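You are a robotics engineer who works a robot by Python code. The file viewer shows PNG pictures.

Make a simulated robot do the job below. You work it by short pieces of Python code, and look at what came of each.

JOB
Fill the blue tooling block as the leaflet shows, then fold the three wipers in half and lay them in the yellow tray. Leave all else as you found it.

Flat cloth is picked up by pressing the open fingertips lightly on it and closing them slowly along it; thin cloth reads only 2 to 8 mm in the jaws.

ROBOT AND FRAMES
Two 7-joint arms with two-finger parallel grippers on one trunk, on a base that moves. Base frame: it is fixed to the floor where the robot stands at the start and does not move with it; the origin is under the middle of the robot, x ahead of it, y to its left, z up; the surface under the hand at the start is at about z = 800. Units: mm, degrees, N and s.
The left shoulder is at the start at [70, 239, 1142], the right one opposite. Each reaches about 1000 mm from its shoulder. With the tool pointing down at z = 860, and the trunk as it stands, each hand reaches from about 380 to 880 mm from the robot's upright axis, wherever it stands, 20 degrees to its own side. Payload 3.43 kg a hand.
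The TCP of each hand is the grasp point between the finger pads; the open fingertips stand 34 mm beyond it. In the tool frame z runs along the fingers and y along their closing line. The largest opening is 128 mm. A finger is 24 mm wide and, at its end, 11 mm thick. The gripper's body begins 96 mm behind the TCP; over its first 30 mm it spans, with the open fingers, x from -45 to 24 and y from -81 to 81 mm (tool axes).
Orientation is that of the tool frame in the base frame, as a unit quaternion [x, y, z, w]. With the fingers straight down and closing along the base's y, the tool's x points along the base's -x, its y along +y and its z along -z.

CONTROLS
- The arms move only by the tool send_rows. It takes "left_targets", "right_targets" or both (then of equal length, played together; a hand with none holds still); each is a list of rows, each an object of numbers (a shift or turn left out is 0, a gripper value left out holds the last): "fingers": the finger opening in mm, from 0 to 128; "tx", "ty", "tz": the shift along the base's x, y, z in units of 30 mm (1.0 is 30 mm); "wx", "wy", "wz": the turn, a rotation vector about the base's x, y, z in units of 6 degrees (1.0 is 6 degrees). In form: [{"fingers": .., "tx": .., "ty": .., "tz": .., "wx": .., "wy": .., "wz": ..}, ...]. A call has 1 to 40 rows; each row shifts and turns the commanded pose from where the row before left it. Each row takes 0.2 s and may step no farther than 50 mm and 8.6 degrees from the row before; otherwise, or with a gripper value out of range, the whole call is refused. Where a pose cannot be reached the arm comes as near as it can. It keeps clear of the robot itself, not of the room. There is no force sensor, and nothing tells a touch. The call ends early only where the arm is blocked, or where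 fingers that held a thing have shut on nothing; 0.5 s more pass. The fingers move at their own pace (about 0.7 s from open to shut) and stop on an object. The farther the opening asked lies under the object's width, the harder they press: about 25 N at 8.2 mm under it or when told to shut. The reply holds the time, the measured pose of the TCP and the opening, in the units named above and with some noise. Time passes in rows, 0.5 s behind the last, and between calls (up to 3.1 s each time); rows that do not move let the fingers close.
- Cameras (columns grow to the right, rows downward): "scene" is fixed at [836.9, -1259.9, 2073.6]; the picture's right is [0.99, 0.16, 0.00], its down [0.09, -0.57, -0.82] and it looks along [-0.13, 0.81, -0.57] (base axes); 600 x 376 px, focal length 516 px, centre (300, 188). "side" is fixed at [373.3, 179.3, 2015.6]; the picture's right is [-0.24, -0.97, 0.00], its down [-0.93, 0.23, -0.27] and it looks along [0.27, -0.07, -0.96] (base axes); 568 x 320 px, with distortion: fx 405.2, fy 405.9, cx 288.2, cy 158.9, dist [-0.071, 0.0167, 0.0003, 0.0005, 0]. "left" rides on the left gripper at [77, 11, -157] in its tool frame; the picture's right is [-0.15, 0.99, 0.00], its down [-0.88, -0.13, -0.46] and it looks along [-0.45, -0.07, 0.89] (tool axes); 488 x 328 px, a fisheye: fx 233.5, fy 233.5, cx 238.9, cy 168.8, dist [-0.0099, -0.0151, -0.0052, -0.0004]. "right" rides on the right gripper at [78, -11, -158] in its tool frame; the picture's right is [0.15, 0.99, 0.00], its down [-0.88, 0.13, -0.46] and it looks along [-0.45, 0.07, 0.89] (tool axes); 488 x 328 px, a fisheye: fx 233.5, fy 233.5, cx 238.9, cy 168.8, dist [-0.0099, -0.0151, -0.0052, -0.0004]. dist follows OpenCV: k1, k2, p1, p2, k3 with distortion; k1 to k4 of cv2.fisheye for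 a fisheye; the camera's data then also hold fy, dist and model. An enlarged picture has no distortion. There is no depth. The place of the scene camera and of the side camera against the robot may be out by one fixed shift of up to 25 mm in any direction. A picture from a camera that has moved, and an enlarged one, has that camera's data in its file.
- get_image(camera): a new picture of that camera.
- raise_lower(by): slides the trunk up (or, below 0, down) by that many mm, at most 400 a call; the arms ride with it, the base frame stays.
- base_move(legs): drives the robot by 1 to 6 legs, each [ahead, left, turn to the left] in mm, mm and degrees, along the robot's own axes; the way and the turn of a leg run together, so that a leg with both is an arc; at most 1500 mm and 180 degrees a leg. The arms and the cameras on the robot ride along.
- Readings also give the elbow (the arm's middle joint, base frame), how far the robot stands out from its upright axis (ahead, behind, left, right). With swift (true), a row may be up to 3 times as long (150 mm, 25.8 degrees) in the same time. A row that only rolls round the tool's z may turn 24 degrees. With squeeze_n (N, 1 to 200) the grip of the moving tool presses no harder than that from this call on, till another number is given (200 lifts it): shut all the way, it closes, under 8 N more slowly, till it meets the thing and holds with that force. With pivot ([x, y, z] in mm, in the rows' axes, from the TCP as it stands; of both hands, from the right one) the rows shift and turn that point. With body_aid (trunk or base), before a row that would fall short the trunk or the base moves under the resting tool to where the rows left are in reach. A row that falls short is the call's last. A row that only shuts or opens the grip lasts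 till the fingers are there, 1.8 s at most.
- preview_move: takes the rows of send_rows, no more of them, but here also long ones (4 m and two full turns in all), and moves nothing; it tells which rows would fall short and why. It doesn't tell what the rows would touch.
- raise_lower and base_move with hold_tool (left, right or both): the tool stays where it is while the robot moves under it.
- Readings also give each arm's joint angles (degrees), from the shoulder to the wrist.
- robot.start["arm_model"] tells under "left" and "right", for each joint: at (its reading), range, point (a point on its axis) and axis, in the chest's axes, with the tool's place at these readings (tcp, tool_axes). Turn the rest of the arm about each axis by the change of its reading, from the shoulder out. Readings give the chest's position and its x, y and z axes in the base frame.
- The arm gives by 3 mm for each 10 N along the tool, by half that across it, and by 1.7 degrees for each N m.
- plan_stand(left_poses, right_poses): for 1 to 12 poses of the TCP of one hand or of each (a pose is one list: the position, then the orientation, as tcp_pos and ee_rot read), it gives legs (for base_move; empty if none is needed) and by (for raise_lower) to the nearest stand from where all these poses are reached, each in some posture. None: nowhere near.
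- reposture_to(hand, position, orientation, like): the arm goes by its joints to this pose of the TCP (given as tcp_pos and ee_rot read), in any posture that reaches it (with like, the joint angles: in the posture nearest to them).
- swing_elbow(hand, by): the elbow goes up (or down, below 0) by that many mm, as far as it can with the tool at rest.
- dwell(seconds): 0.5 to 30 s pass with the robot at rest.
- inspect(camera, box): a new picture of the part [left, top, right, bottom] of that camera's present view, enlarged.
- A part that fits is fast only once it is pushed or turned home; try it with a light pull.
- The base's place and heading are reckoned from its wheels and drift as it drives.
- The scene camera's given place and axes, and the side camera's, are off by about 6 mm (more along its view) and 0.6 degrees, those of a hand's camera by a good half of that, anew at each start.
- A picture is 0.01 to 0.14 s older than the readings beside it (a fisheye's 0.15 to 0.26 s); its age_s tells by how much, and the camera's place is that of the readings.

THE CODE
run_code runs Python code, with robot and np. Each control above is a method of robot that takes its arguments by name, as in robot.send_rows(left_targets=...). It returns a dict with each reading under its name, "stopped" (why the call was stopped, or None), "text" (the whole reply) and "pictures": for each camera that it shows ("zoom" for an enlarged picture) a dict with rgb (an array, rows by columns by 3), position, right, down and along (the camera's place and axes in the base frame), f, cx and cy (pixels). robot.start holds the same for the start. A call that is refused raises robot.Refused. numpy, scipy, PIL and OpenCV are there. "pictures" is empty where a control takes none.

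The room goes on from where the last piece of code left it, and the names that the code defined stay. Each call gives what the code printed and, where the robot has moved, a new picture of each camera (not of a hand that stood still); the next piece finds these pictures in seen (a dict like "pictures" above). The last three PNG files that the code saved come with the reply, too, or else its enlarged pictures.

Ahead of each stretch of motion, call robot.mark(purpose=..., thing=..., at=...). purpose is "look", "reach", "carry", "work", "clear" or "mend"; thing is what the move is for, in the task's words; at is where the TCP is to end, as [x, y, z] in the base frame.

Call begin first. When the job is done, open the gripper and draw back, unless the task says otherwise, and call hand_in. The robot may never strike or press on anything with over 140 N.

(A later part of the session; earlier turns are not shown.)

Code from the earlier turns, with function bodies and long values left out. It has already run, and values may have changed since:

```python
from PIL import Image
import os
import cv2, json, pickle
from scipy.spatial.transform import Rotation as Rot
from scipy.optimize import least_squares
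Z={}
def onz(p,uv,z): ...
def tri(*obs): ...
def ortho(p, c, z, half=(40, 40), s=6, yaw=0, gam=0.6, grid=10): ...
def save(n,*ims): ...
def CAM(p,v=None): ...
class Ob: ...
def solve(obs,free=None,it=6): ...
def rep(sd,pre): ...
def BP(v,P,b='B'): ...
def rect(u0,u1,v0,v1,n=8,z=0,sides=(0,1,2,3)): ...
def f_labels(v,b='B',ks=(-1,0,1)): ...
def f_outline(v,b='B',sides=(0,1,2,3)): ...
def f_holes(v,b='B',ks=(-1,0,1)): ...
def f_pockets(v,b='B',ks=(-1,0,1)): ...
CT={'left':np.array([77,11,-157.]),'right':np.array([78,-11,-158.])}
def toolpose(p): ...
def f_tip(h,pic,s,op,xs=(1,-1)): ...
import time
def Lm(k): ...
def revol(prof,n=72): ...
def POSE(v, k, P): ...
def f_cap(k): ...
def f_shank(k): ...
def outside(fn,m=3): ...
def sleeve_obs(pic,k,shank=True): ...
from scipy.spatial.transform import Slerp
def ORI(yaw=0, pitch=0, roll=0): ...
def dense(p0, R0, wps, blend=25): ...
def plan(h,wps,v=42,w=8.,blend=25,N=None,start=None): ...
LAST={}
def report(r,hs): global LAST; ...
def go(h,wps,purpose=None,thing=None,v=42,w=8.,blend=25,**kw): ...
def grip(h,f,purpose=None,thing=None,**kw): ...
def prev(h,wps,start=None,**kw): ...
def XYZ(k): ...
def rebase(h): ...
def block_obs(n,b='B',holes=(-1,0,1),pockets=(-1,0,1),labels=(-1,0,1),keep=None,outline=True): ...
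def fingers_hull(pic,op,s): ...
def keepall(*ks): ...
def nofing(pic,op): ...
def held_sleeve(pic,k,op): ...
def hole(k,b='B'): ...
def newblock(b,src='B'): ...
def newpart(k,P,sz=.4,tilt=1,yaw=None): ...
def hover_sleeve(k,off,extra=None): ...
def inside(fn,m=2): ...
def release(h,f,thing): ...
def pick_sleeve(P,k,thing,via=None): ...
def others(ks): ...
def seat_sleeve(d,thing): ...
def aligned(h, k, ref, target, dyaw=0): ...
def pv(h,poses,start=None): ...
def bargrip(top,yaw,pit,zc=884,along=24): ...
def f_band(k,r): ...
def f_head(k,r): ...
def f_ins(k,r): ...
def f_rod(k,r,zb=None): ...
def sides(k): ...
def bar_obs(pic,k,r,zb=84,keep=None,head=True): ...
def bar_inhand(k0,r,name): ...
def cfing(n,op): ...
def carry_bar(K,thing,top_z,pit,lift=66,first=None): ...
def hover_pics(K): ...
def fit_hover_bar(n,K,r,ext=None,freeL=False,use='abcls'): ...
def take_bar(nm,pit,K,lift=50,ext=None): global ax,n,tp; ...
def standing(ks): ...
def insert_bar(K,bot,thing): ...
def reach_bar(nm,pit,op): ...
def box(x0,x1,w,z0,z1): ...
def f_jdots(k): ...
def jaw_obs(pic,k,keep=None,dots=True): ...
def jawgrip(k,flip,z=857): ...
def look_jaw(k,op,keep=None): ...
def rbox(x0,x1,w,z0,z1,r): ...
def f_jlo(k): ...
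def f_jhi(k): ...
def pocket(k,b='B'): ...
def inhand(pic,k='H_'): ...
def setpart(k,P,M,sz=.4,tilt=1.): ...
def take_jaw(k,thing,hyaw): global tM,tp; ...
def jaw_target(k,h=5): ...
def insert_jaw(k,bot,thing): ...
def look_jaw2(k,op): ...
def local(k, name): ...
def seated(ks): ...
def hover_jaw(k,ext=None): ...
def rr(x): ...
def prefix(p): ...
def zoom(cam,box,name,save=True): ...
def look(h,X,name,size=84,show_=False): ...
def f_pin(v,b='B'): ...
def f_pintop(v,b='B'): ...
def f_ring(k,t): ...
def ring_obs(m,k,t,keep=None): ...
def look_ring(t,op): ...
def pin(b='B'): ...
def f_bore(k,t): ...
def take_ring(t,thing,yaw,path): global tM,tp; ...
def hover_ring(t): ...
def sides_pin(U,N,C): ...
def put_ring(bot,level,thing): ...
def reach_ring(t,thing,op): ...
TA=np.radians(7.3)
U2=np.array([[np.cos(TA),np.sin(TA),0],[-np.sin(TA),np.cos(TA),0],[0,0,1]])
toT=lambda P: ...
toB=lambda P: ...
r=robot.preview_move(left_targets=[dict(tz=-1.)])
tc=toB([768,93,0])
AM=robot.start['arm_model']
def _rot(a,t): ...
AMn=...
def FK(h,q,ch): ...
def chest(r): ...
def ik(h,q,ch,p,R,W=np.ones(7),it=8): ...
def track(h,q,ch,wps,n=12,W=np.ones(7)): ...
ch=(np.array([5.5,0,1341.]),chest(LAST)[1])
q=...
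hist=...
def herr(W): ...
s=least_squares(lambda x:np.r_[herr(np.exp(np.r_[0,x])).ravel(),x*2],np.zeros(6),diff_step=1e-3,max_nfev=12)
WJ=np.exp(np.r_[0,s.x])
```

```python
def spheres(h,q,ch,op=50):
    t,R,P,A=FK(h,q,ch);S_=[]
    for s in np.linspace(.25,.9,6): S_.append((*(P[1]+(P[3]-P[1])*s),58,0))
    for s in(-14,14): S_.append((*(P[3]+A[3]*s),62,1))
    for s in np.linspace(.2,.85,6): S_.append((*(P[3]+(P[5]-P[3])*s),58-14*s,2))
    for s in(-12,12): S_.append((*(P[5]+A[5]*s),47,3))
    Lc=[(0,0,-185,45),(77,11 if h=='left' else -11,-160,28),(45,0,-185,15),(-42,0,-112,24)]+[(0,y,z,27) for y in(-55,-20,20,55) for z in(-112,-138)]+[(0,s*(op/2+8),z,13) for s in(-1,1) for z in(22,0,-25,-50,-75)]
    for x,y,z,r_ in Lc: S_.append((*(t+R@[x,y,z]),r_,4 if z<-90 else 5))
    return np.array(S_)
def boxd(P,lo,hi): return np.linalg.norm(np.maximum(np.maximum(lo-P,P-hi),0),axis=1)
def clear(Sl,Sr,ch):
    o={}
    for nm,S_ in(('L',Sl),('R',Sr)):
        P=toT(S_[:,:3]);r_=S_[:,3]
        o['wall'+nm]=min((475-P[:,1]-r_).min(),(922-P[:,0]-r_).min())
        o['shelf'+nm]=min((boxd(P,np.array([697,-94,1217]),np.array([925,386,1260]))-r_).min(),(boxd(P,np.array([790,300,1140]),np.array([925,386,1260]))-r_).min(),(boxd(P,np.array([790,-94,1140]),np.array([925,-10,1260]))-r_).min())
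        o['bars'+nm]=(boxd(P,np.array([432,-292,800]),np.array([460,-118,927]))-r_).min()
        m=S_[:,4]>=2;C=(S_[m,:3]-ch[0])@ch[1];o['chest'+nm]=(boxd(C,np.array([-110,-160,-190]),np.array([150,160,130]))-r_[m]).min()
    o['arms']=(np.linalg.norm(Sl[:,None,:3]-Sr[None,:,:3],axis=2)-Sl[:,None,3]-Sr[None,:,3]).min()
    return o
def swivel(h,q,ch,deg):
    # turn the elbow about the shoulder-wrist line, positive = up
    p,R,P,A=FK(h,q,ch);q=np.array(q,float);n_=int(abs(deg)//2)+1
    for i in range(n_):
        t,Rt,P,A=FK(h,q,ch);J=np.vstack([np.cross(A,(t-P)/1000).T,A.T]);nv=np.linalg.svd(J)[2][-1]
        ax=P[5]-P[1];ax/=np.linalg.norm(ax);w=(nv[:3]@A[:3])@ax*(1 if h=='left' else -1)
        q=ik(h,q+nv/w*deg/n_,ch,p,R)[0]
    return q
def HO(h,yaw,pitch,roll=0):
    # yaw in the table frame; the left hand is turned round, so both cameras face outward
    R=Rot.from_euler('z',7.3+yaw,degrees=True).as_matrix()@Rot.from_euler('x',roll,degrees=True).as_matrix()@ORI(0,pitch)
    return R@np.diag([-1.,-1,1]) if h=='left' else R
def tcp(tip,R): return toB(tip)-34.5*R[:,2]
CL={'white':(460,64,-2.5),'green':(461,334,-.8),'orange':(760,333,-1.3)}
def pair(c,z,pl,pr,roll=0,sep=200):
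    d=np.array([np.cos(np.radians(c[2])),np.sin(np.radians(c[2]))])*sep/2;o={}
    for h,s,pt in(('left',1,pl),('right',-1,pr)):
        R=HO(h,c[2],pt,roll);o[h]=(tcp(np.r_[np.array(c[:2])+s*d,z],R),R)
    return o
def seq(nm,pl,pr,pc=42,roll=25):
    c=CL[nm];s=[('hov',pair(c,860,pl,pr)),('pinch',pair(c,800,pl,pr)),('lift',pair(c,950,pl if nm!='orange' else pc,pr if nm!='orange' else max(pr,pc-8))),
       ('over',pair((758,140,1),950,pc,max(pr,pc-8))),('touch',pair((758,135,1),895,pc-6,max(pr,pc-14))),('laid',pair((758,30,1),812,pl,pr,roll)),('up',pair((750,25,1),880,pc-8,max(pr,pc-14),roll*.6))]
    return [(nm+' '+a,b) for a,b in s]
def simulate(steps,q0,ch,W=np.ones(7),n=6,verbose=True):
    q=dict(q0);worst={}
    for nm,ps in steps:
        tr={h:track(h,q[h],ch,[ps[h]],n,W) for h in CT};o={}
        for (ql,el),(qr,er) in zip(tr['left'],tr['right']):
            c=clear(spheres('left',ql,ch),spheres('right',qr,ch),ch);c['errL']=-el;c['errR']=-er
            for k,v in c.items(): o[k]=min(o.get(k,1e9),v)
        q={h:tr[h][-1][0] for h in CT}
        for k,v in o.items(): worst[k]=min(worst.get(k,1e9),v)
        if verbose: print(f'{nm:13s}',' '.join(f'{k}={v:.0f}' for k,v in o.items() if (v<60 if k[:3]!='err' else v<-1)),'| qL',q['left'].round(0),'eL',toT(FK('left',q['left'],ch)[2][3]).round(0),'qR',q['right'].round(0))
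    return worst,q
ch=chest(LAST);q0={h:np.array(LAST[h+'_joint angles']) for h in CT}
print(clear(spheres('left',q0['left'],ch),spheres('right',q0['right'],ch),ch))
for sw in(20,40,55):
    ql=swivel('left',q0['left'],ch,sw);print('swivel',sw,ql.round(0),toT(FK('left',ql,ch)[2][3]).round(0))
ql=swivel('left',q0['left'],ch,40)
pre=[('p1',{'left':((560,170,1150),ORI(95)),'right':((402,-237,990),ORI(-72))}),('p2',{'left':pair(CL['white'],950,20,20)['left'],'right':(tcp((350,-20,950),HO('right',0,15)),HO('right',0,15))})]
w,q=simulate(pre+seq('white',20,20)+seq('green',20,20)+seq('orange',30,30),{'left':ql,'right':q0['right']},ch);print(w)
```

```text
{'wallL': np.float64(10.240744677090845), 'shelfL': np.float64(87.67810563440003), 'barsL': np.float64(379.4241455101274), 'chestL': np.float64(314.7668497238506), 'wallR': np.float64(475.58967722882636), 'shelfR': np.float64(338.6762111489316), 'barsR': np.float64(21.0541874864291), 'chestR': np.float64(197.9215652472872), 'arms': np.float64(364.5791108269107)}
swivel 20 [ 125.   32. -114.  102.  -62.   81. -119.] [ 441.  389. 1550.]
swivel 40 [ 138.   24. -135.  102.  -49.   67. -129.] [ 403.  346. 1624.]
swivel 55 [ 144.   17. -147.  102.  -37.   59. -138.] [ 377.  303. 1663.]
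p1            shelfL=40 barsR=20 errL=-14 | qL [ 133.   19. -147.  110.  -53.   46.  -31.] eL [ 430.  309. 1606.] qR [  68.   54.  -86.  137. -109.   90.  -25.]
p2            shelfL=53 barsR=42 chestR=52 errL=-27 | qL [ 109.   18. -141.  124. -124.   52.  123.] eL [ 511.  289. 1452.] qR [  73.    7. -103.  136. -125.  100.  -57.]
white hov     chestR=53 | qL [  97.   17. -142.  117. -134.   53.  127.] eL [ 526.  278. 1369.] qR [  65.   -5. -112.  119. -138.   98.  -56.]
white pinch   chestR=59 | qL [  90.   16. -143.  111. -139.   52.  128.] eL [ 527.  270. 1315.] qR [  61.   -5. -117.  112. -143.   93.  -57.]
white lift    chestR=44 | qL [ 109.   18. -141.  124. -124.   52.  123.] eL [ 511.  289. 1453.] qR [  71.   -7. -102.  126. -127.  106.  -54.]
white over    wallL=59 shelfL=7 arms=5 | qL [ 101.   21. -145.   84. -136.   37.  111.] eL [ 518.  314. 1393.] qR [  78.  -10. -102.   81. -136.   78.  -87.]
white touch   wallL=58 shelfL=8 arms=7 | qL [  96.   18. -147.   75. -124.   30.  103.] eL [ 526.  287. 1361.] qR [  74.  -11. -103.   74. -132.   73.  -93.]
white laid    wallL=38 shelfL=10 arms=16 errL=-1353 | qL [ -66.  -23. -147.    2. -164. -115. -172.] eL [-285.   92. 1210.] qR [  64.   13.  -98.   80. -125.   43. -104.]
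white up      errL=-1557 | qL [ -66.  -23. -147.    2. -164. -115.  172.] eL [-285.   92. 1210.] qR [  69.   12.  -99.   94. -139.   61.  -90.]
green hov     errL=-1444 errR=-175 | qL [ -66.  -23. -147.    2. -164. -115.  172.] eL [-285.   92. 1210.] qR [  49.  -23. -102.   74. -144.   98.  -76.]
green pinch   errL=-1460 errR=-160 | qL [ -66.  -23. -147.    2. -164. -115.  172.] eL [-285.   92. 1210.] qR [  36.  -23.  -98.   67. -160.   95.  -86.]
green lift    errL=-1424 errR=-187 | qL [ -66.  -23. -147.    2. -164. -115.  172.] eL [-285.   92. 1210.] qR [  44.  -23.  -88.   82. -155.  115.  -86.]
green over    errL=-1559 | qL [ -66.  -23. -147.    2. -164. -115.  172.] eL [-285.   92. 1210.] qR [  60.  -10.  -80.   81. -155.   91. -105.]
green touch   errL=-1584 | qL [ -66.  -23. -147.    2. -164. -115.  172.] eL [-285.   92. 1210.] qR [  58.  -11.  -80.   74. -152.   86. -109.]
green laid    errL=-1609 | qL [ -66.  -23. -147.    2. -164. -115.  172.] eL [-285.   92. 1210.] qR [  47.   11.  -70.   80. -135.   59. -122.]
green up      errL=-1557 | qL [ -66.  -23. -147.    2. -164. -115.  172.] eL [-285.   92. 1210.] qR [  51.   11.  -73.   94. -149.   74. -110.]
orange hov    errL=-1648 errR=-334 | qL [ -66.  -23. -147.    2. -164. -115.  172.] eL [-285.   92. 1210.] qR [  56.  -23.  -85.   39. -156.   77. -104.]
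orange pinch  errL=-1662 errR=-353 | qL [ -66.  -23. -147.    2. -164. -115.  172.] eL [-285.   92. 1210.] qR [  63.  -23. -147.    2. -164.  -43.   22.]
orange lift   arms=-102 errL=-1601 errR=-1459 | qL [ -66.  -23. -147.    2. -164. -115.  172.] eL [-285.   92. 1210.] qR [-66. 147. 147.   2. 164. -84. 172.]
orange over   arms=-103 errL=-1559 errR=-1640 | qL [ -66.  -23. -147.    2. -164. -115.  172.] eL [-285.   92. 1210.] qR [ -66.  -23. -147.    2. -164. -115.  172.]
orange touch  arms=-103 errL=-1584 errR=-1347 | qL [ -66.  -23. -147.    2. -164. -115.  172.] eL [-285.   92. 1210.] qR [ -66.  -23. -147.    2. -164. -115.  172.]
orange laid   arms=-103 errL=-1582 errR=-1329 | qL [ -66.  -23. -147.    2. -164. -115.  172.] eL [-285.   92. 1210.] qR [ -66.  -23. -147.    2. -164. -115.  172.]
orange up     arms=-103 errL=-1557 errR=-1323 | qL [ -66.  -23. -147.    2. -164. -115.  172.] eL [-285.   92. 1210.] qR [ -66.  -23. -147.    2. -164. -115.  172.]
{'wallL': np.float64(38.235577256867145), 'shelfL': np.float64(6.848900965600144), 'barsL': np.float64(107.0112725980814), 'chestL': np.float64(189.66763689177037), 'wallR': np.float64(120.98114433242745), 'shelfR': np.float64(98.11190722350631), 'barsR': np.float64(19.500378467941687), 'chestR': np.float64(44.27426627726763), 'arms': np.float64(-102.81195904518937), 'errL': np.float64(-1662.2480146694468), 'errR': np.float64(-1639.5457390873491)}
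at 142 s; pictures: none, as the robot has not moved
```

```python
def _cr(A,B): return np.stack([A[:,1]*B[:,2]-A[:,2]*B[:,1],A[:,2]*B[:,0]-A[:,0]*B[:,2],A[:,0]*B[:,1]-A[:,1]*B[:,0]],1)
for h in CT:
    K=np.array([[[0,-a[2],a[1]],[a[2],0,-a[0]],[-a[1],a[0],0]] for a in AMn[h]['ax']]);AMn[h]['K']=K;AMn[h]['K2']=K@K
def FK(h,q,ch):
    m=AMn[h];th=np.radians(np.asarray(q)-m['at']);Rs=np.eye(3)+np.sin(th)[:,None,None]*m['K']+(1-np.cos(th))[:,None,None]*m['K2']
    ts=m['pt']-np.einsum('nij,nj->ni',Rs,m['pt']);R=ch[1];t=ch[0];P=np.empty((7,3));A=np.empty((7,3))
    for i in range(7):
        P[i]=R@m['pt'][i]+t;A[i]=R@m['ax'][i];t=t+R@ts[i];R=R@Rs[i]
    return R@m['tcp']+t,R@m['R'],P,A
def _lg(M):
    v=np.array([M[2,1]-M[1,2],M[0,2]-M[2,0],M[1,0]-M[0,1]])/2;s=np.linalg.norm(v);return v*np.arctan2(s,(np.trace(M)-1)/2)/max(s,1e-9)
def ik(h,q,ch,p,R,W=np.ones(7),it=8):
    q=np.array(q,float);rg=AMn[h]['rg']
    for _ in range(it):
        t,Rt,P,A=FK(h,q,ch);e=np.concatenate([(p-t)/1000,_lg(R@Rt.T)*.3]);en=np.linalg.norm(e)
        if en<3e-4: break
        if en>.1: e=e*.1/en
        w=W.copy();J0=np.vstack([_cr(A,(t-P)/1000).T,A.T*.3])
        for k in range(2):
            J=J0*w;d=np.degrees(w*(J.T@np.linalg.solve(J@J.T+2e-4*np.eye(6),e)))
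            bad=((q<=rg[:,0]+.01)&(d<0))|((q>=rg[:,1]-.01)&(d>0))
            if not bad.any(): break
            w[bad]=0
        q=np.clip(q+d,rg[:,0],rg[:,1])
    return q,en*1000
def HO(flip,yaw,pitch,roll=0):
    R=Rot.from_euler('z',7.3+yaw,degrees=True).as_matrix()@Rot.from_euler('x',roll,degrees=True).as_matrix()@ORI(0,pitch)
    return R@np.diag([-1.,-1,1]) if flip else R
def one(c,z,far,flip,pt,roll=0,sep=200):
    d=np.array([np.cos(np.radians(c[2])),np.sin(np.radians(c[2]))])*sep/2*(1 if far else -1);R=HO(flip,c[2],pt,roll);return tcp(np.r_[np.array(c[:2])+d,z],R),R
def seq1(far,flip,pw,po,sgn):
    # sgn=-1: sweep to the left with wrists leaning left
    o=[]
    for nm in CL:
        c=CL[nm];pt=po if nm=='orange' else pw;v0,v1=(30,140) if sgn<0 else (140,30)
        o+=[one(c,860,far,flip,pt),one(c,800,far,flip,pt),one(c,940,far,flip,42 if nm=='orange' else pt),one((758,v0,1),945,far,flip,32,sgn*28),one((758,v1,1),812,far,flip,pt,sgn*28),one((750,v1,1),880,far,flip,30,sgn*15)]
    return o
def stand(bu,bv,hd,z): return np.r_[toB([bu,bv,0])[:2],z],Rot.from_euler('z',7.3+hd,degrees=True).as_matrix()
def clear1(S_,ch):
    P=toT(S_[:,:3]);r_=S_[:,3];m=S_[:,4]>=1;C=(S_[m,:3]-ch[0])@ch[1];a=S_[:,4]<=3
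    return np.array([min((475-P[:,1]-r_).min(),(922-P[:,0]-r_).min()),min((boxd(P,np.array([697,-94,1217]),np.array([925,386,1260]))-r_).min(),(boxd(P,np.array([790,300,1140]),np.array([925,386,1260]))-r_).min()),(boxd(P,np.array([432,-292,800]),np.array([460,-118,927]))-r_).min(),(boxd(C,np.array([-110,-150,-190]),np.array([140,150,130]))-r_[m]).min(),(P[a,2]-r_[a]-860).min()])
def dense1(poses,n=3):
    o=[poses[0]]
    for (p0,R0),(p1,R1) in zip(poses[:-1],poses[1:]):
        w=_lg(R1@R0.T)
        for s in np.linspace(0,1,n+1)[1:]: o.append((p0+(p1-p0)*s,Rot.from_rotvec(w*s).as_matrix()@R0))
    return o
def run1(h,q,ch,D,cut=-30):
    rg=AMn[h]['rg'];cm=np.full(5,1e9);jm=np.full(7,1e9);Q=[]
    for i,(p,R) in enumerate(D):
        q,e=ik(h,q,ch,p,R);Q.append(q)
        if e>2: return -1000+i,cm,jm,Q
        jm=np.minimum(jm,np.minimum(q-rg[:,0],rg[:,1]-q))
        if i%3==0: cm=np.minimum(cm,clear1(spheres(h,q,ch),ch))
        if cm.min()<cut: return -500+i,cm,jm,Q
    return min(cm.min(),20+jm.min()*5,jm[3]*3),cm,jm,Q
rng=np.random.default_rng(0)
def seeds(h,ch,p,R,n=14):
    rg=AMn[h]['rg'];o=[]
    for _ in range(n):
        q,e=ik(h,np.r_[rng.uniform([0,-10,-140,60],[130,70,20,130]),rng.uniform(rg[4:,0],rg[4:,1])],ch,p,R,it=40)
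        if e<1 and all(np.abs(q-x).max()>12 for x in o): o.append(q)
    return o
t0=time.time();RES=[]
for hd in(5,15,25,35):
  for z in(1150,1340):
    ch_=stand(30,0 if hd>10 else 70,hd,z)
    for h in CT:
      for far in(0,1):
        best=(-1e9,)
        for flip in(0,1):
          for sgn in(-1,1):
            D=dense1(seq1(far,flip,15,30,sgn))
            for q in seeds(h,ch_,*D[0],6):
                s=run1(h,q,ch_,D)
                if s[0]>best[0]: best=(round(s[0]),flip,sgn,q.round(0),s[1].round(0),s[2].round(0))
        print(hd,z,h,'far' if far else 'near',*best)
print(time.time()-t0)
```

```text
5 1150 left near -488 0 -1 [ 143.  -23. -130.  141.   64.  -28.  160.] [-43. 129. 148.  38. 134.] [13.  0.  0.  2. 67. 74.  9.]
5 1150 left far -482 0 -1 [  78.   10.  -81.  112.   66. -101.   90.] [-226.   20.  112.  237.   94.] [86. 31. 62. 19. 85.  9. 82.]
5 1150 right near -1000000000.0
5 1150 right far -964 0 1 [  86.   24.  -91.  122. -108.   93.  -75.] [ 36.  19.  60. 234. 115.] [77. 10. 52. 22. 44. 17. 32.]
5 1340 left near -482 0 1 [  44.   11.  -93.  130.   32. -112.  100.] [-254.  135.   84.   51.   91.] [ 95.   5.  38.   0. 115.   0.  58.]
5 1340 left far -988 1 -1 [  35.    4.  -58.  103. -159.  108.   56.] [ 57.  22. 112. 187.  57.] [ 98.  23.  86.  36.   2.   0. 106.]
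5 1340 right near 6 1 1 [  43.   17.  -92.  135. -149.  115.  113.] [55. 86. 39. 62. 93.] [101.   4.  45.   2.   7.   0.  41.]
5 1340 right far -964 0 1 [  89.   15. -127.  112.   58.  -62.  118.] [ 36. -14. 112. 237. 131.] [72.  0.  0. 26. 43. 50. 53.]
15 1150 left near -488 0 -1 [  72.    6.  -82.  143.   69. -114.  112.] [-78. 139. 148.  53.  40.] [89. 26. 57.  0. 79.  0. 55.]
15 1150 left far -482 0 -1 [  66.    6.  -68.  110.   57. -111.   72.] [-166.   22.  112.  244.   21.] [95. 17. 75. 22. 92.  0. 97.]
15 1150 right near 3 1 -1 [  77.    6.  -87.  143. -103.  114.  151.] [55. 74. 55. 74. 82.] [73.  2. 42.  1. 37.  0. 18.]
15 1150 right far -964 0 1 [  95.   25. -101.  122. -104.   86.  -64.] [ 36.  17. 112. 237. 135.] [68. 12. 42. 22. 48. 24. 45.]
15 1340 left near -482 0 1 [  95.  -12. -141.  132. -138.   61.  -36.] [-209.  136.   84.   63.  131.] [57.  0.  0.  6. 16. 33. 61.]
15 1340 left far -989 0 -1 [ 46.   7. -72. 101.  34. -99.  60.] [ 54.  21. 112. 210. 100.] [109.  16.  73.  37. 109.   7. 110.]
15 1340 right near 18 0 -1 [  51.   14.  -98.  131.   38. -112.  130.] [ 55.  79.  55.  57. 107.] [ 91.   4.  36.   6. 105.   0.  31.]
15 1340 right far -964 0 1 [  46.   23.  -72.  112.   37. -103.   92.] [ 36.  19.  51. 189. 118.] [105.   9.  69.  26.  94.   3.  77.]
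25 1150 left near -488 0 -1 [  71.   -1.  -82.  137. -113.  113.  -78.] [-48. 140. 148.  55.  39.] [91. 20. 57.  6. 36.  0. 38.]
25 1150 left far -989 0 -1 [  65.   -5.  -69.  102. -127.  111. -116.] [ 55.  21. 112. 232.  17.] [94.  4. 74. 31. 32.  0. 16.]
25 1150 right near -1000000000.0
25 1150 right far 18 0 1 [  69.   35.  -69.  130. -113.  113.  -67.] [ 36.  18.  52. 222.  61.] [86. 16. 69. 14. 21.  0. 48.]
25 1340 left near -485 0 -1 [  41.    8.  -89.  126.   30. -109.   76.] [-38. 140. 148.  65.  75.] [104.  27.  54.  11.  96.   0.  85.]
25 1340 left far -990 0 -1 [ 102.  -23. -143.   93.   78.  -31.   98.] [ 57.  16. 112. 235. 151.] [59.  0.  1. 27. 52. 80. 74.]
25 1340 right near 0 1 1 [  48.   21.  -96.  136.   37. -115.  -44.] [ 55.  76.  56.  69. 104.] [ 97.  13.  43.   0. 109.   0.  95.]
25 1340 right far -473 0 1 [  92.   25. -133.  120.   55.  -63.  135.] [ 36. -36. 112. 225. 133.] [69. 13.  0. 18. 52. 50. 36.]
35 1150 left near -482 0 -1 [ 128.  -19. -117.  132.   76.  -42.  117.] [-82. 138. 148.  49. 133.] [32.  0.  0.  9. 49. 70. 48.]
35 1150 left far -991 0 -1 [ 122.  -23. -124.   95.  -73.   40. -110.] [ 95. 150. 112. 199. 151.] [48.  0. 22. 49. 79. 62. 39.]
35 1150 right near -1000000000.0
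35 1150 right far 17 0 1 [  64.   47.  -64.  137. -111.  115.  -62.] [ 36.  17.  63. 198.  60.] [88. 36. 70.  6. 21.  0. 52.]
35 1340 left near -482 0 -1 [  62.   -2. -108.  121.   43.  -91.   90.] [-196.  140.  148.   58.  132.] [96. 18. 34. 16. 81. 17. 79.]
35 1340 left far -991 0 -1 [ 46. -12. -77.  85.  33. -94.  47.] [ 94. 151. 112. 170. 113.] [109.   0.  67.  48. 115.  12. 123.]
35 1340 right near -995 0 -1 [ -20.  -21.  -19.  142.  -39. -111.   28.] [323. 366. 148.  33.  30.] [ 42.   2. 128.   2. 125.   4. 139.]
35 1340 right far 9 0 -1 [  30.   41.  -53.  126.   35. -107.   98.] [ 39.   9.  48. 202. 105.] [ 92.  19.  70.   9. 118.   0.  67.]
6.469058275222778
at 142 s; pictures: none, as the robot has not moved
```

```python
def seqc(nm,far,flip,pt,sgn,pc=32,rl=28):
    c=CL[nm];v0,v1=(30,140) if sgn<0 else (140,30)
    return [one(c,850,far,flip,pt),one(c,800,far,flip,pt),one(c,940,far,flip,max(pt,42) if nm=='orange' and far else pt+(8 if nm=='orange' else 0)),one((758,v0,1),945,far,flip,max(pc,pt),sgn*rl),one((758,v1,1),812,far,flip,pt,sgn*rl),one((750,v1,1),870,far,flip,max(30,pt),sgn*15)]
def seeds(h,ch,p,R,n=14):
    rg=AMn[h]['rg'];o=[]
    for _ in range(n):
        q,e=ik(h,np.r_[rng.uniform([-30,-15,-145,60],[140,70,60,130]),rng.uniform(rg[4:,0],rg[4:,1])],ch,p,R,it=40)
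        if e<1 and all(np.abs(q-x).max()>8 for x in o): o.append(q)
    return o
def best_arm(nm,h,far,ch_,pts,sgn,n=10):
    best=(-1e9,)
    for flip in(0,1):
        for pt in pts:
            D=dense1(seqc(nm,far,flip,pt,sgn))
            for q in seeds(h,ch_,*D[0],n):
                s=run1(h,q,ch_,D)
                if s[0]>best[0]: best=(round(s[0]),flip,pt,q.round(0).tolist(),s[1].round(0).tolist())
    return best
t0=time.time();TAB={}
for nm in('green','orange'):
  for bu,bv,hd in[(0,0,0),(60,60,0),(60,40,15),(80,0,25),(80,-40,35)]:
    for z in(1150,1300,1450):
      ch_=stand(bu,bv,hd,z)
      for lfar in(0,1):
        for sgn in(-1,1):
          pts=(15,30) if nm=='green' else (30,)
          a=best_arm(nm,'left',lfar,ch_,pts,sgn)
          if a[0]<0: continue
          b=best_arm(nm,'right',1-lfar,ch_,pts,sgn)
          print(nm,(bu,bv,hd,z),'Lfar' if lfar else 'Lnear',sgn,'L',a,'R',b if b[0]>-100 else b[0])
print(time.time()-t0)
```

```text
green (0, 0, 0, 1450) Lnear -1 L (20, 0, 15, [-7.0, -19.0, 36.0, 125.0, -1.0, -97.0, -41.0], [57.0, 141.0, 217.0, 120.0, 109.0]) R -1000000000.0
green (0, 0, 0, 1450) Lnear 1 L (20, 0, 15, [-11.0, -13.0, 29.0, 125.0, 2.0, -97.0, -32.0], [57.0, 139.0, 85.0, 123.0, 103.0]) R -1000000000.0
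green (60, 40, 15, 1450) Lnear -1 L (16, 0, 15, [-17.0, -3.0, 0.0, 126.0, 1.0, -95.0, -17.0], [57.0, 141.0, 217.0, 104.0, 102.0]) R -491
green (60, 40, 15, 1450) Lnear 1 L (7, 0, 30, [-24.0, -20.0, 18.0, 128.0, 10.0, -76.0, -43.0], [56.0, 139.0, 59.0, 82.0, 104.0]) R (22, 1, 30, [25.0, -15.0, -59.0, 68.0, -14.0, -87.0, -104.0], [57.0, 22.0, 113.0, 136.0, 110.0])
green (80, 0, 25, 1450) Lnear -1 L (20, 0, 15, [-10.0, -22.0, 15.0, 122.0, -7.0, -96.0, -48.0], [57.0, 141.0, 217.0, 96.0, 123.0]) R -491
green (80, 0, 25, 1450) Lnear 1 L (18, 0, 30, [-21.0, 8.0, -5.0, 124.0, 14.0, -74.0, -17.0], [56.0, 140.0, 59.0, 121.0, 105.0]) R (22, 1, 30, [16.0, -21.0, -37.0, 70.0, -33.0, -84.0, -113.0], [57.0, 22.0, 70.0, 118.0, 109.0])
green (80, -40, 35, 1450) Lnear -1 L (36, 0, 15, [1.0, 16.0, -25.0, 115.0, 17.0, -93.0, -5.0], [57.0, 141.0, 217.0, 129.0, 109.0]) R (15, 0, 30, [16.0, -23.0, -23.0, 70.0, -40.0, -82.0, 65.0], [57.0, 15.0, 99.0, 118.0, 105.0])
orange (0, 0, 0, 1300) Lfar -1 L (18, 0, 30, [46.0, 6.0, 5.0, 59.0, 5.0, -75.0, -9.0], [55.0, 18.0, 209.0, 197.0, 83.0]) R -1000000000.0
orange (0, 0, 0, 1450) Lnear -1 L (7, 1, 30, [13.0, 19.0, -9.0, 89.0, -163.0, 69.0, 8.0], [7.0, 88.0, 212.0, 169.0, 107.0]) R -1000000000.0
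orange (0, 0, 0, 1450) Lnear 1 L (20, 0, 30, [22.0, -16.0, 39.0, 89.0, -7.0, -73.0, -41.0], [55.0, 139.0, 60.0, 121.0, 104.0]) R -1000000000.0
orange (60, 60, 0, 1300) Lfar -1 L (18, 0, 30, [41.0, -14.0, 29.0, 78.0, -17.0, -82.0, -25.0], [55.0, 18.0, 199.0, 157.0, 45.0]) R (20, 0, 30, [73.0, -23.0, -107.0, 63.0, -130.0, 76.0, -81.0], [55.0, 105.0, 148.0, 196.0, 106.0])
orange (60, 60, 0, 1300) Lfar 1 L (15, 0, 30, [36.0, 9.0, -9.0, 78.0, 11.0, -83.0, 5.0], [25.0, 15.0, 182.0, 190.0, 45.0]) R (21, 1, 30, [66.0, -22.0, -96.0, 63.0, -141.0, 83.0, 92.0], [55.0, 86.0, 60.0, 193.0, 106.0])
orange (60, 60, 0, 1450) Lnear -1 L (20, 0, 30, [12.0, -21.0, 32.0, 101.0, -7.0, -75.0, -36.0], [55.0, 141.0, 217.0, 132.0, 106.0]) R -1000000000.0
orange (60, 60, 0, 1450) Lnear 1 L (20, 0, 30, [5.0, -1.0, 7.0, 101.0, 3.0, -76.0, -9.0], [55.0, 139.0, 59.0, 117.0, 103.0]) R -1000000000.0
orange (60, 60, 0, 1450) Lfar -1 L (17, 0, 30, [41.0, -15.0, 44.0, 58.0, -22.0, -57.0, -32.0], [55.0, 17.0, 272.0, 147.0, 105.0]) R -1000000000.0
orange (60, 40, 15, 1300) Lfar -1 L (19, 0, 30, [46.0, -19.0, 16.0, 59.0, -15.0, -74.0, -20.0], [55.0, 19.0, 265.0, 165.0, 94.0]) R (20, 1, 30, [63.0, -6.0, -88.0, 74.0, 34.0, -91.0, -83.0], [55.0, 53.0, 139.0, 223.0, 107.0])
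orange (60, 40, 15, 1450) Lnear -1 L (20, 0, 30, [14.0, -22.0, 17.0, 89.0, -9.0, -72.0, -34.0], [55.0, 141.0, 217.0, 126.0, 106.0]) R -1000000000.0
orange (60, 40, 15, 1450) Lnear 1 L (20, 0, 30, [13.0, -4.0, -6.0, 89.0, 2.0, -73.0, -11.0], [55.0, 139.0, 59.0, 119.0, 104.0]) R -1000000000.0
orange (80, 0, 25, 1300) Lnear 1 L (5, 0, 30, [21.0, -22.0, 5.0, 101.0, -9.0, -95.0, -31.0], [55.0, 139.0, 60.0, 115.0, 5.0]) R (17, 0, 30, [67.0, -5.0, -75.0, 38.0, -146.0, 73.0, -105.0], [55.0, 17.0, 142.0, 238.0, 107.0])
orange (80, 0, 25, 1300) Lfar -1 L (19, 0, 30, [50.0, -21.0, 9.0, 48.0, -11.0, -70.0, -19.0], [55.0, 19.0, 282.0, 168.0, 107.0]) R (20, 0, 30, [100.0, -19.0, -147.0, 78.0, 85.0, -50.0, 131.0], [55.0, 49.0, 207.0, 238.0, 110.0])
orange (80, 0, 25, 1450) Lnear -1 L (20, 0, 30, [16.0, -22.0, 12.0, 84.0, -7.0, -72.0, -36.0], [55.0, 141.0, 217.0, 126.0, 106.0]) R -1000000000.0
orange (80, 0, 25, 1450) Lnear 1 L (20, 0, 30, [22.0, 8.0, -32.0, 84.0, 16.0, -69.0, 5.0], [25.0, 139.0, 59.0, 121.0, 105.0]) R -1000000000.0
orange (80, -40, 35, 1150) Lfar -1 L (20, 0, 30, [66.0, -22.0, -9.0, 38.0, 6.0, -77.0, -12.0], [55.0, 21.0, 309.0, 219.0, 63.0]) R (36, 1, 30, [112.0, -4.0, -134.0, 88.0, -91.0, 63.0, 126.0], [55.0, 36.0, 207.0, 241.0, 110.0])
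orange (80, -40, 35, 1300) Lnear -1 L (0, 0, 30, [26.0, -22.0, -2.0, 90.0, -5.0, -91.0, -31.0], [55.0, 141.0, 217.0, 117.0, -0.0]) R (17, 0, 30, [53.0, -22.0, 20.0, 45.0, -48.0, -72.0, 41.0], [55.0, 17.0, 63.0, 169.0, 47.0])
orange (80, -40, 35, 1300) Lnear 1 L (20, 1, 30, [36.0, 5.0, -38.0, 90.0, -156.0, 85.0, 6.0], [21.0, 93.0, 59.0, 162.0, 29.0]) R (17, 0, 30, [63.0, 4.0, -63.0, 45.0, 25.0, -79.0, 76.0], [55.0, 17.0, 140.0, 246.0, 107.0])
orange (80, -40, 35, 1450) Lnear -1 L (46, 0, 30, [27.0, -0.0, -32.0, 72.0, 17.0, -66.0, -6.0], [55.0, 141.0, 217.0, 134.0, 106.0]) R -1000000000.0
19.270556688308716
at 142 s; pictures: none, as the robot has not moved
```

```python
zoom('left',[60,0,330,130],'l_floor');zoom('right',[0,0,260,200],'r_floor');zoom('scene',[60,250,260,376],'c_base')
```

```text
at 142 s; pictures: l_floor.png, r_floor.png, c_base.png
```

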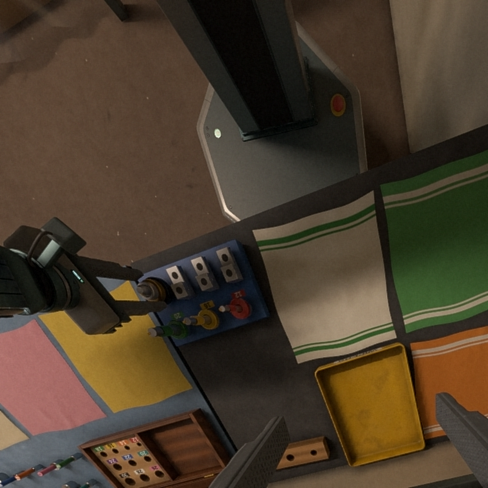

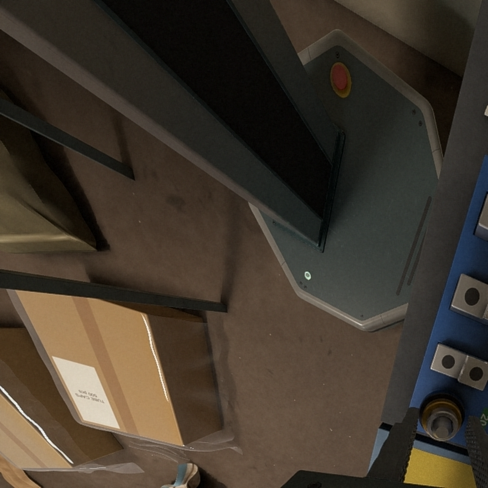

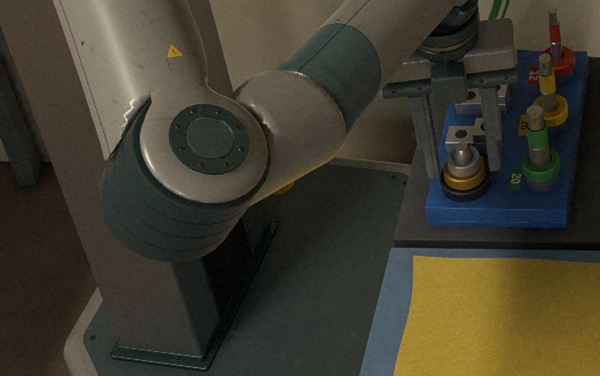

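```python
lf,rf=CAM(Z['l_floor']),CAM(Z['r_floor'])
print('estop',tri((lf,(338,104)),(rf,(341,79))),'led',tri((lf,(218,133)),(rf,(308,275))))
zb=tri((lf,(338,104)),(rf,(341,79)))[0][2]-10
print(onz(lf,[(198,130),(211,80),(231,220),(365,170),(357,92),(300,22)],zb).round(0))
print(onz(rf,[(250,203),(297,295),(362,331),(410,315),(442,150),(428,97),(337,29)],zb).round(0))
print('far legs',onz(rf,[(226,308),(131,177),(238,449)],0).round(0))
import glob
def loadpic(f,cam):
    j=json.load(open(f+'.json'));p={k:(np.array(v) if isinstance(v,list) else v) for k,v in j.items()};p['rgb']=np.array(Image.open(f+'.png').convert('RGB'));p['cam']=cam;return prefix(p)
fs=sorted(glob.glob('pics/*_right.json'));print(len(fs),json.load(open(fs[-1])).keys())
for f in fs:
    p=loadpic(f[:-5],'right')
    if p['position'][0]<330: print(f,p['position'],p['along'])
```

```text
estop (array([-83.69, 203.78, 259.23]), array([2.23, 2.23])) led (array([ -85.89, -200.99,  251.98]), array([1.7, 1.7]))
[[-106. -265.  249.]
 [-202. -178.  249.]
 [ 133. -246.  249.]
 [  75.  268.  249.]
 [-107.  268.  249.]
 [-266.  125.  249.]]
[[-262. -109.  249.]
 [-108. -270.  249.]
 [ 113. -275.  249.]
 [ 244. -156.  249.]
 [ 174.  217.  249.]
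 [ 106.  276.  249.]
 [-111.  269.  249.]]
far legs [[ -525.  -491.     0.]
 [ -838.  -210.     0.]
 [ -439. -1244.     0.]]
83 dict_keys(['position', 'right', 'down', 'along', 'f', 'cx', 'cy', 'fy', 'dist', 'model', 'age_s'])
pics/159_right.json [ 308.47  -98.97 1066.55] [ 0.8   0.16 -0.57]
pics/169_right.json [ 308.47  -98.97 1066.55] [ 0.8   0.16 -0.57]
pics/174_right.json [ 309.97  -98.27 1008.35] [ 0.8   0.16 -0.58]
pics/189_right.json [ 327.17 -248.77 1062.35] [ 0.8   0.17 -0.57]
pics/199_right.json [ 327.17 -248.77 1062.35] [ 0.8   0.17 -0.57]
pics/216_right.json [ 309.27 -176.97 1052.75] [ 0.84  0.18 -0.52]
pics/226_right.json [ 309.27 -176.97 1052.75] [ 0.84  0.18 -0.52]
pics/229_right.json [ 311.07 -173.77  996.65] [ 0.84  0.17 -0.52]
pics/241_right.json [ 308.97  -88.97 1048.05] [ 0.44  0.12 -0.89]
pics/248_right.json [ 308.97  -88.97 1048.05] [ 0.44  0.12 -0.89]
pics/252_right.json [ 309.17  -88.17 1021.55] [ 0.44  0.12 -0.89]
pics/293_right.json [ 319.47 -201.27 1047.85] [ 0.45  0.12 -0.89]
pics/298_right.json [ 319.47 -201.27 1047.85] [ 0.45  0.12 -0.89]
pics/299_right.json [ 319.47 -201.27 1047.85] [ 0.45  0.12 -0.89]
pics/308_right.json [ 318.07 -198.77 1020.55] [ 0.45  0.11 -0.89]
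at 142 s; pictures: none, as the robot has not moved
```

```python
print(os.cpu_count())
SPH={h:np.array([(0,0,-185,45),(77,11 if h=='left' else -11,-160,28),(45,0,-185,15),(-42,0,-112,24)]+[(0,y,z,27) for y in(-55,-20,20,55) for z in(-112,-138)]+[(0,s*33,z,13) for s in(-1,1) for z in(22,0,-25,-50,-75)],float) for h in CT}
_s1=np.linspace(.25,.9,6)[:,None];_s2=np.linspace(.2,.85,6)[:,None];_pm=np.array([[-1.],[1]])
_rad={h:np.r_[[58]*6,62,62,58-14*_s2[:,0],47,47,SPH[h][:,3]] for h in CT};_kind=np.r_[[0]*6,1,1,[2]*6,3,3,[4]*12,[5]*10]
def spheres(h,q,ch,op=50):
    t,R,P,A=FK(h,q,ch)
    return np.c_[np.vstack([P[1]+(P[3]-P[1])*_s1,P[3]+A[3]*_pm*14,P[3]+(P[5]-P[3])*_s2,P[5]+A[5]*_pm*12,t+SPH[h][:,:3]@R.T]),_rad[h],_kind]
def clear1(S_,ch):
    P=toT(S_[:,:3]);r_=S_[:,3];m=S_[:,4]>=1;C=(S_[m,:3]-ch[0])@ch[1];a=S_[:,4]<=4;b=S_[:,4]<=3
    return np.array([min((475-P[:,1]-r_).min(),(922-P[a,0]-r_[a]).min()),min((boxd(P,np.array([697,-94,1217]),np.array([925,386,1400]))-r_).min(),(boxd(P,np.array([790,300,1140]),np.array([925,386,1260]))-r_).min(),(boxd(P,np.array([790,-94,1140]),np.array([925,-10,1260]))-r_).min()),(boxd(P,np.array([330,-292,800]),np.array([470,-105,927]))-r_).min(),(boxd(C,np.array([-110,-150,-190]),np.array([140,150,130]))-r_[m]).min(),min((P[a,2]-r_[a]-815).min(),(P[b,2]-r_[b]-850).min())])
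def armd(Sl,Sr): return (np.linalg.norm(Sl[:,None,:3]-Sr[None,:,:3],axis=2)-Sl[:,None,3]-Sr[None,:,3]).min()
PN=['pw','po','lw','lo','rw','ro','pv','rv','pl','rl','sw']
def unpackx(x): return dict(bv=x[0],hd=x[1],z1=x[2],z2=x[3],left=dict(zip(PN,x[4:15])),right=dict(zip(PN,x[15:26])))
def keyposes(X,cfg,h,nm):
    a=X[h];far=cfg['far']==h;fl=cfg['flip'][h];c=CL[nm];o=nm=='orange';v0,v1=(30,140) if cfg['sgn']<0 else (140,30);pp=a['po' if o else 'pw']
    return [one(c,860,far,fl,pp),one(c,800,far,fl,pp),one(c,935,far,fl,a['lo' if o else 'lw'],a['ro' if o else 'rw']),one((758,v0,1),945,far,fl,a['pv'],a['rv']),one((758,v1,1),812,far,fl,a['pl'],a['rl']),one((755,v1,1),868,far,fl,(a['pl']+a['pv'])/2,a['rl'])]
def evalx(x,cfg,verbose=False,n=2):
    X=unpackx(x);cost=0;q={};rows=[]
    for nm in cfg['order']:
        ch=stand(cfg.get('bu',10),X['bv'],X['hd'],X['z2'] if nm=='orange' else X['z1']);K={h:keyposes(X,cfg,h,nm) for h in CT}
        if not q:
            for h in CT:
                q[h]=ik(h,cfg['seed'][h],ch,*K[h][0],it=30)[0];q[h]=ik(h,swivel(h,q[h],ch,X[h]['sw'],6),ch,*K[h][0],it=20)[0]
            D={h:dense1(K[h],n) for h in CT}
        else: D={h:dense1([last[h]]+K[h],n) for h in CT}
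        last={h:K[h][-1] for h in CT}
        for i in range(len(D['left'])):
            Sp={};row=[]
            for h in CT:
                q[h],e=ik(h,q[h],ch,*D[h][i]);rg=AMn[h]['rg'];jm=np.minimum(q[h]-rg[:,0],rg[:,1]-q[h]);Sp[h]=spheres(h,q[h],ch);c=clear1(Sp[h],ch)
                cost+=min(e,300)*3*(e>.4)+(np.maximum(np.array([50,40,40,40,30])-c,0)**2).sum()/100+(np.maximum(np.array([5,5,5,3,6,7,8])-jm,0)**2).sum()/5+max(35-q[h][3],0)**2/20+max(25-abs(q[h][5]),0)**2/20
                row+=[c.round(0),round(e),q[h].round(0)]
            d=armd(Sp['left'],Sp['right']);cost+=max(55-d,0)**2/100
            if verbose and i%n==0: print(nm[0],i//n,round(d),*row)
    for h in CT:
        a=X[h];cost+=max(abs(a['pw'])-12,0)**2/25+max(abs(a['po'])-20,0)**2/40+((a['pl']-a['pw'])**2+(a['pl']-a['po'])**2)/80+((a['pv']-a['pl'])**2+(a['lw']-a['pw'])**2+(a['lo']-a['po'])**2)/150+(a['rw']**2+a['ro']**2+a['rv']**2)/600+max(22-cfg['sgn']*a['rl'],0)**2/25+max(abs(a['rl'])-35,0)**2/10
    cost+=abs(X['z1']-X['z2'])/40+max(X['z1']-1450,0)+max(X['z2']-1450,0)+max(X['bv']-130,0)
    return cost
def swivel(h,q,ch,deg,step=2):
    p,R,P,A=FK(h,q,ch);q=np.array(q,float);n_=int(abs(deg)//step)+1
    for i in range(n_):
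        t,Rt,P,A=FK(h,q,ch);J=np.vstack([_cr(A,(t-P)/1000).T,A.T]);nv=np.linalg.svd(J)[2][-1]
        ax=P[5]-P[1];ax/=np.linalg.norm(ax);w=(nv[:3]@A[:3])@ax*(1 if h=='left' else -1)
        q=ik(h,q+np.clip(nv/w*deg/n_,-15,15),ch,p,R)[0]
    return q
def optimize(cfg,x0,s0,secs,lam=16,seed=0):
    g=np.random.default_rng(seed);m=np.array(x0,float);s=np.array(s0,float);best=(evalx(m,cfg),m.copy());t0=time.time();mu=lam//3;w=np.log(mu+.5)-np.log(np.arange(1,mu+1));w/=w.sum()
    while time.time()-t0<secs:
        Zs=g.standard_normal((lam//2,len(m)));Zs=np.vstack([Zs,-Zs]);Xs=m+Zs*s;f=np.array([evalx(x,cfg) for x in Xs]);i=np.argsort(f)
        if f[i[0]]<best[0]: best=(f[i[0]],Xs[i[0]].copy())
        m=w@Xs[i[:mu]];s*=np.exp(.12*(w@(Zs[i[:mu]]**2)-1))*.985
    return best,s
def mk(far,fl,fr,sgn,famR,famL='down',order=('white','green','orange')):
    sl={'down':[0,0,0,120,0,-95,150 if fl else -20],'up':[105,15,-130,115,-120,55,110 if fl else -70]}[famL]
    sr={'usual':[60,20,-90,100,-130,85,80 if fr else -100],'flip':[50,20,-80,100,40,-90,-100 if fr else 80]}[famR]
    return dict(far=far,flip={'left':fl,'right':fr},sgn=sgn,seed={'left':sl,'right':sr},order=order,name=(far,fl,fr,sgn,famR,famL))
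def x0for(cfg):
    a=[15,30,20,40,0,0,35,cfg['sgn']*15,22,cfg['sgn']*25,0];return np.r_[-10,28 if cfg['far']=='right' else 10,1420,1300,a,a]
S0=np.r_[30,6,40,40,[5,5,6,6,8,8,5,8,5,5,10]*2]
t0=time.time();cfg=mk('right',0,0,1,'usual');print(evalx(x0for(cfg),cfg,True),time.time()-t0)
```

```text
2
w 0 23 [232. 368. 115.  96. 116.] 0 [-16. -21. -34. 114. -25. -95.  -9.] [316. 139. 116. 265. 160.] 0 [  50.   37.  -87.  110. -141.   85.  -73.]
w 1 23 [228. 388.  94. 134. 100.] 0 [-16. -19. -32. 106. -23. -86.  -7.] [331. 159.  96. 273. 100.] 0 [  47.   35.  -89.  102. -145.   79.  -74.]
w 2 21 [235. 347. 129.  46. 123.] 0 [ -17.  -23.  -38.  125.  -28. -101.  -12.] [302. 131. 145. 244. 231.] 0 [  55.   38.  -86.  120. -141.   96.  -69.]
w 3 29 [206. 135. 197. 116. 155.] 0 [ 21. -23. -36.  81. -25. -79.   6.] [ 89.  -2. 255. 325. 205.] 0 [  61.   33.  -80.   76. -146.   56.  -91.]
w 4 95 [196. 215.  63. 148.  47.] 163 [  47.  -23. -100.   45.   26.  -81.   53.] [ 55.  52. 218. 329.  70.] 0 [  53.   39.  -84.   58. -108.   28. -125.]
w 5 44 [193. 172.  90. 163. 104.] 56 [  53.  -23. -102.   51.   23.  -83.   59.] [ 75.  27. 214. 350. 119.] 0 [  54.   45.  -83.   74. -133.   32.  -99.]
g 0 44 [193. 172.  90. 163. 104.] 56 [  52.  -23. -102.   51.   23.  -83.   59.] [ 75.  27. 214. 350. 119.] 0 [  54.   45.  -83.   74. -133.   32.  -99.]
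g 1 23 [-175.  360.  366.  236.  160.] 0 [ 52.  40. -95. 117.  38. -70.  57.] [ 60. 138. 216. 232. 160.] 0 [  58.    1.  -86.   66. -136.   82.  -82.]
g 2 23 [-159.  378.  359.  255.  100.] 0 [ 48.  38. -96. 109.  34. -64.  55.] [ 60. 165. 201. 215. 100.] 0 [  54.   -2.  -88.   56. -138.   74.  -85.]
g 3 21 [-195.  346.  386.  199.  231.] 0 [ 56.  44. -92. 128.  38. -75.  60.] [ 60. 117. 244. 249. 231.] 0 [  62.    3.  -86.   77. -137.   91.  -76.]
g 4 29 [ 60. 135. 197. 228. 205.] 0 [ 60.  -4. -94.  81.  23. -80.  61.] [ 89.  -4. 263. 328. 205.] 0 [  62.   33.  -83.   76. -145.   56.  -90.]
g 5 77 [191. 146. 154. 176.  93.] 278 [  57.  -23. -107.   38.   31.  -82.   66.] [ 55.  51. 222. 332.  70.] 0 [  55.   39.  -87.   58. -107.   26. -124.]
g 6 44 [193. 172.  90. 163. 104.] 56 [  53.  -23. -102.   51.   23.  -83.   59.] [ 75.  26. 214. 353. 119.] 0 [  56.   45.  -86.   74. -133.   31.  -97.]
o 0 26 [190. 160.  85. 184. 120.] 5 [ 59. -23. -90.  66.  22. -95.  54.] [ 75.  26. 200. 384. 119.] 0 [  65.   52.  -85.   87. -128.   43.  -98.]
o 1 15 [-90. 158. 381. 281. 145.] 0 [ 59.  19. -74.  84.  44. -67.  35.] [ 78.  37. 228. 269. 144.] 17 [  74.   -4.  -92.   26. -126.   62. -109.]
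o 2 -2 [-74. 198. 374. 267.  85.] 0 [ 55.  17. -75.  78.  42. -61.  33.] [ 74.  98. 203. 257.  80.] 136 [  70.   -5. -100.   26. -124.   55. -105.]
o 3 31 [-117.  150.  390.  296.  183.] 0 [ 60.  23. -71.  96.  38. -67.  40.] [ 46.  22. 279. 251. 191.] 16 [  77.  -17.  -98.    2. -122.   57. -116.]
o 4 -31 [ 48. 135. 197. 242. 192.] 0 [ 63.  -4. -81.  91.  26. -94.  54.] [-35. -31. 265. 290. 206.] 137 [  80.    1.  -82.    2. -105.   57. -144.]
o 5 11 [194. 171. 105. 151.  67.] 104 [ 47. -23. -72.  56.   3. -99.  43.] [-47.  20. 176. 298.  52.] 107 [  68.   16.  -63.    2.  -90.   55. -172.]
o 6 -19 [190. 160.  85. 184. 120.] 5 [ 59. -23. -90.  66.  22. -95.  54.] [-68. -18. 204. 308.  99.] 144 [  72.   16.  -64.    2.  -90.   56. -172.]
11071.467068896534 0.08595538139343262
at 142 s; pictures: none, as the robot has not moved
```

```python
OPT={}
for args in[('right',0,0,-1,'usual'),('right',0,1,-1,'usual'),('right',0,0,-1,'flip'),('left',1,0,-1,'usual','up')]:
    cfg=mk(*args);(f,x),s=optimize(cfg,x0for(cfg),S0,40,lam=12);OPT[args]=(f,x,s);print(args,round(f),x.round(0))
```

```text
('right', 0, 0, -1, 'usual') 75 [ -44.   42. 1391. 1281.   20.   43.   36.   52.   -7.   14.   50.  -37.   33.  -30.   25.    6.   34.   11.   42.   17.   12.   37.  -34.   23.
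  -17.  -16.]
('right', 0, 1, -1, 'usual') 62 [ -35.   43. 1380. 1289.   24.   31.   49.   31.   -2.    2.   52.  -34.   36.  -22.    6.   14.   31.   19.   34.    3.   50.   44.   -8.   25.
  -25.  -12.]
('right', 0, 0, -1, 'flip') 78 [ -55.   49. 1430. 1322.   27.   42.   55.   43.    2.    5.   60.  -45.   48.  -19.   26.    6.   32.   17.   36.   11.   56.   38.  -28.   20.
  -12.  -22.]
('left', 1, 0, -1, 'usual', 'up') 302 [ -14.   13. 1361. 1272.  -27.   28.   11.   31.   37.   16.   43.   -6.   37.   -4.   -5.   14.   45.   22.   57.   24.   -3.   49.  -35.   46.
  -18.  -53.]
at 142 s; pictures: none, as the robot has not moved
```

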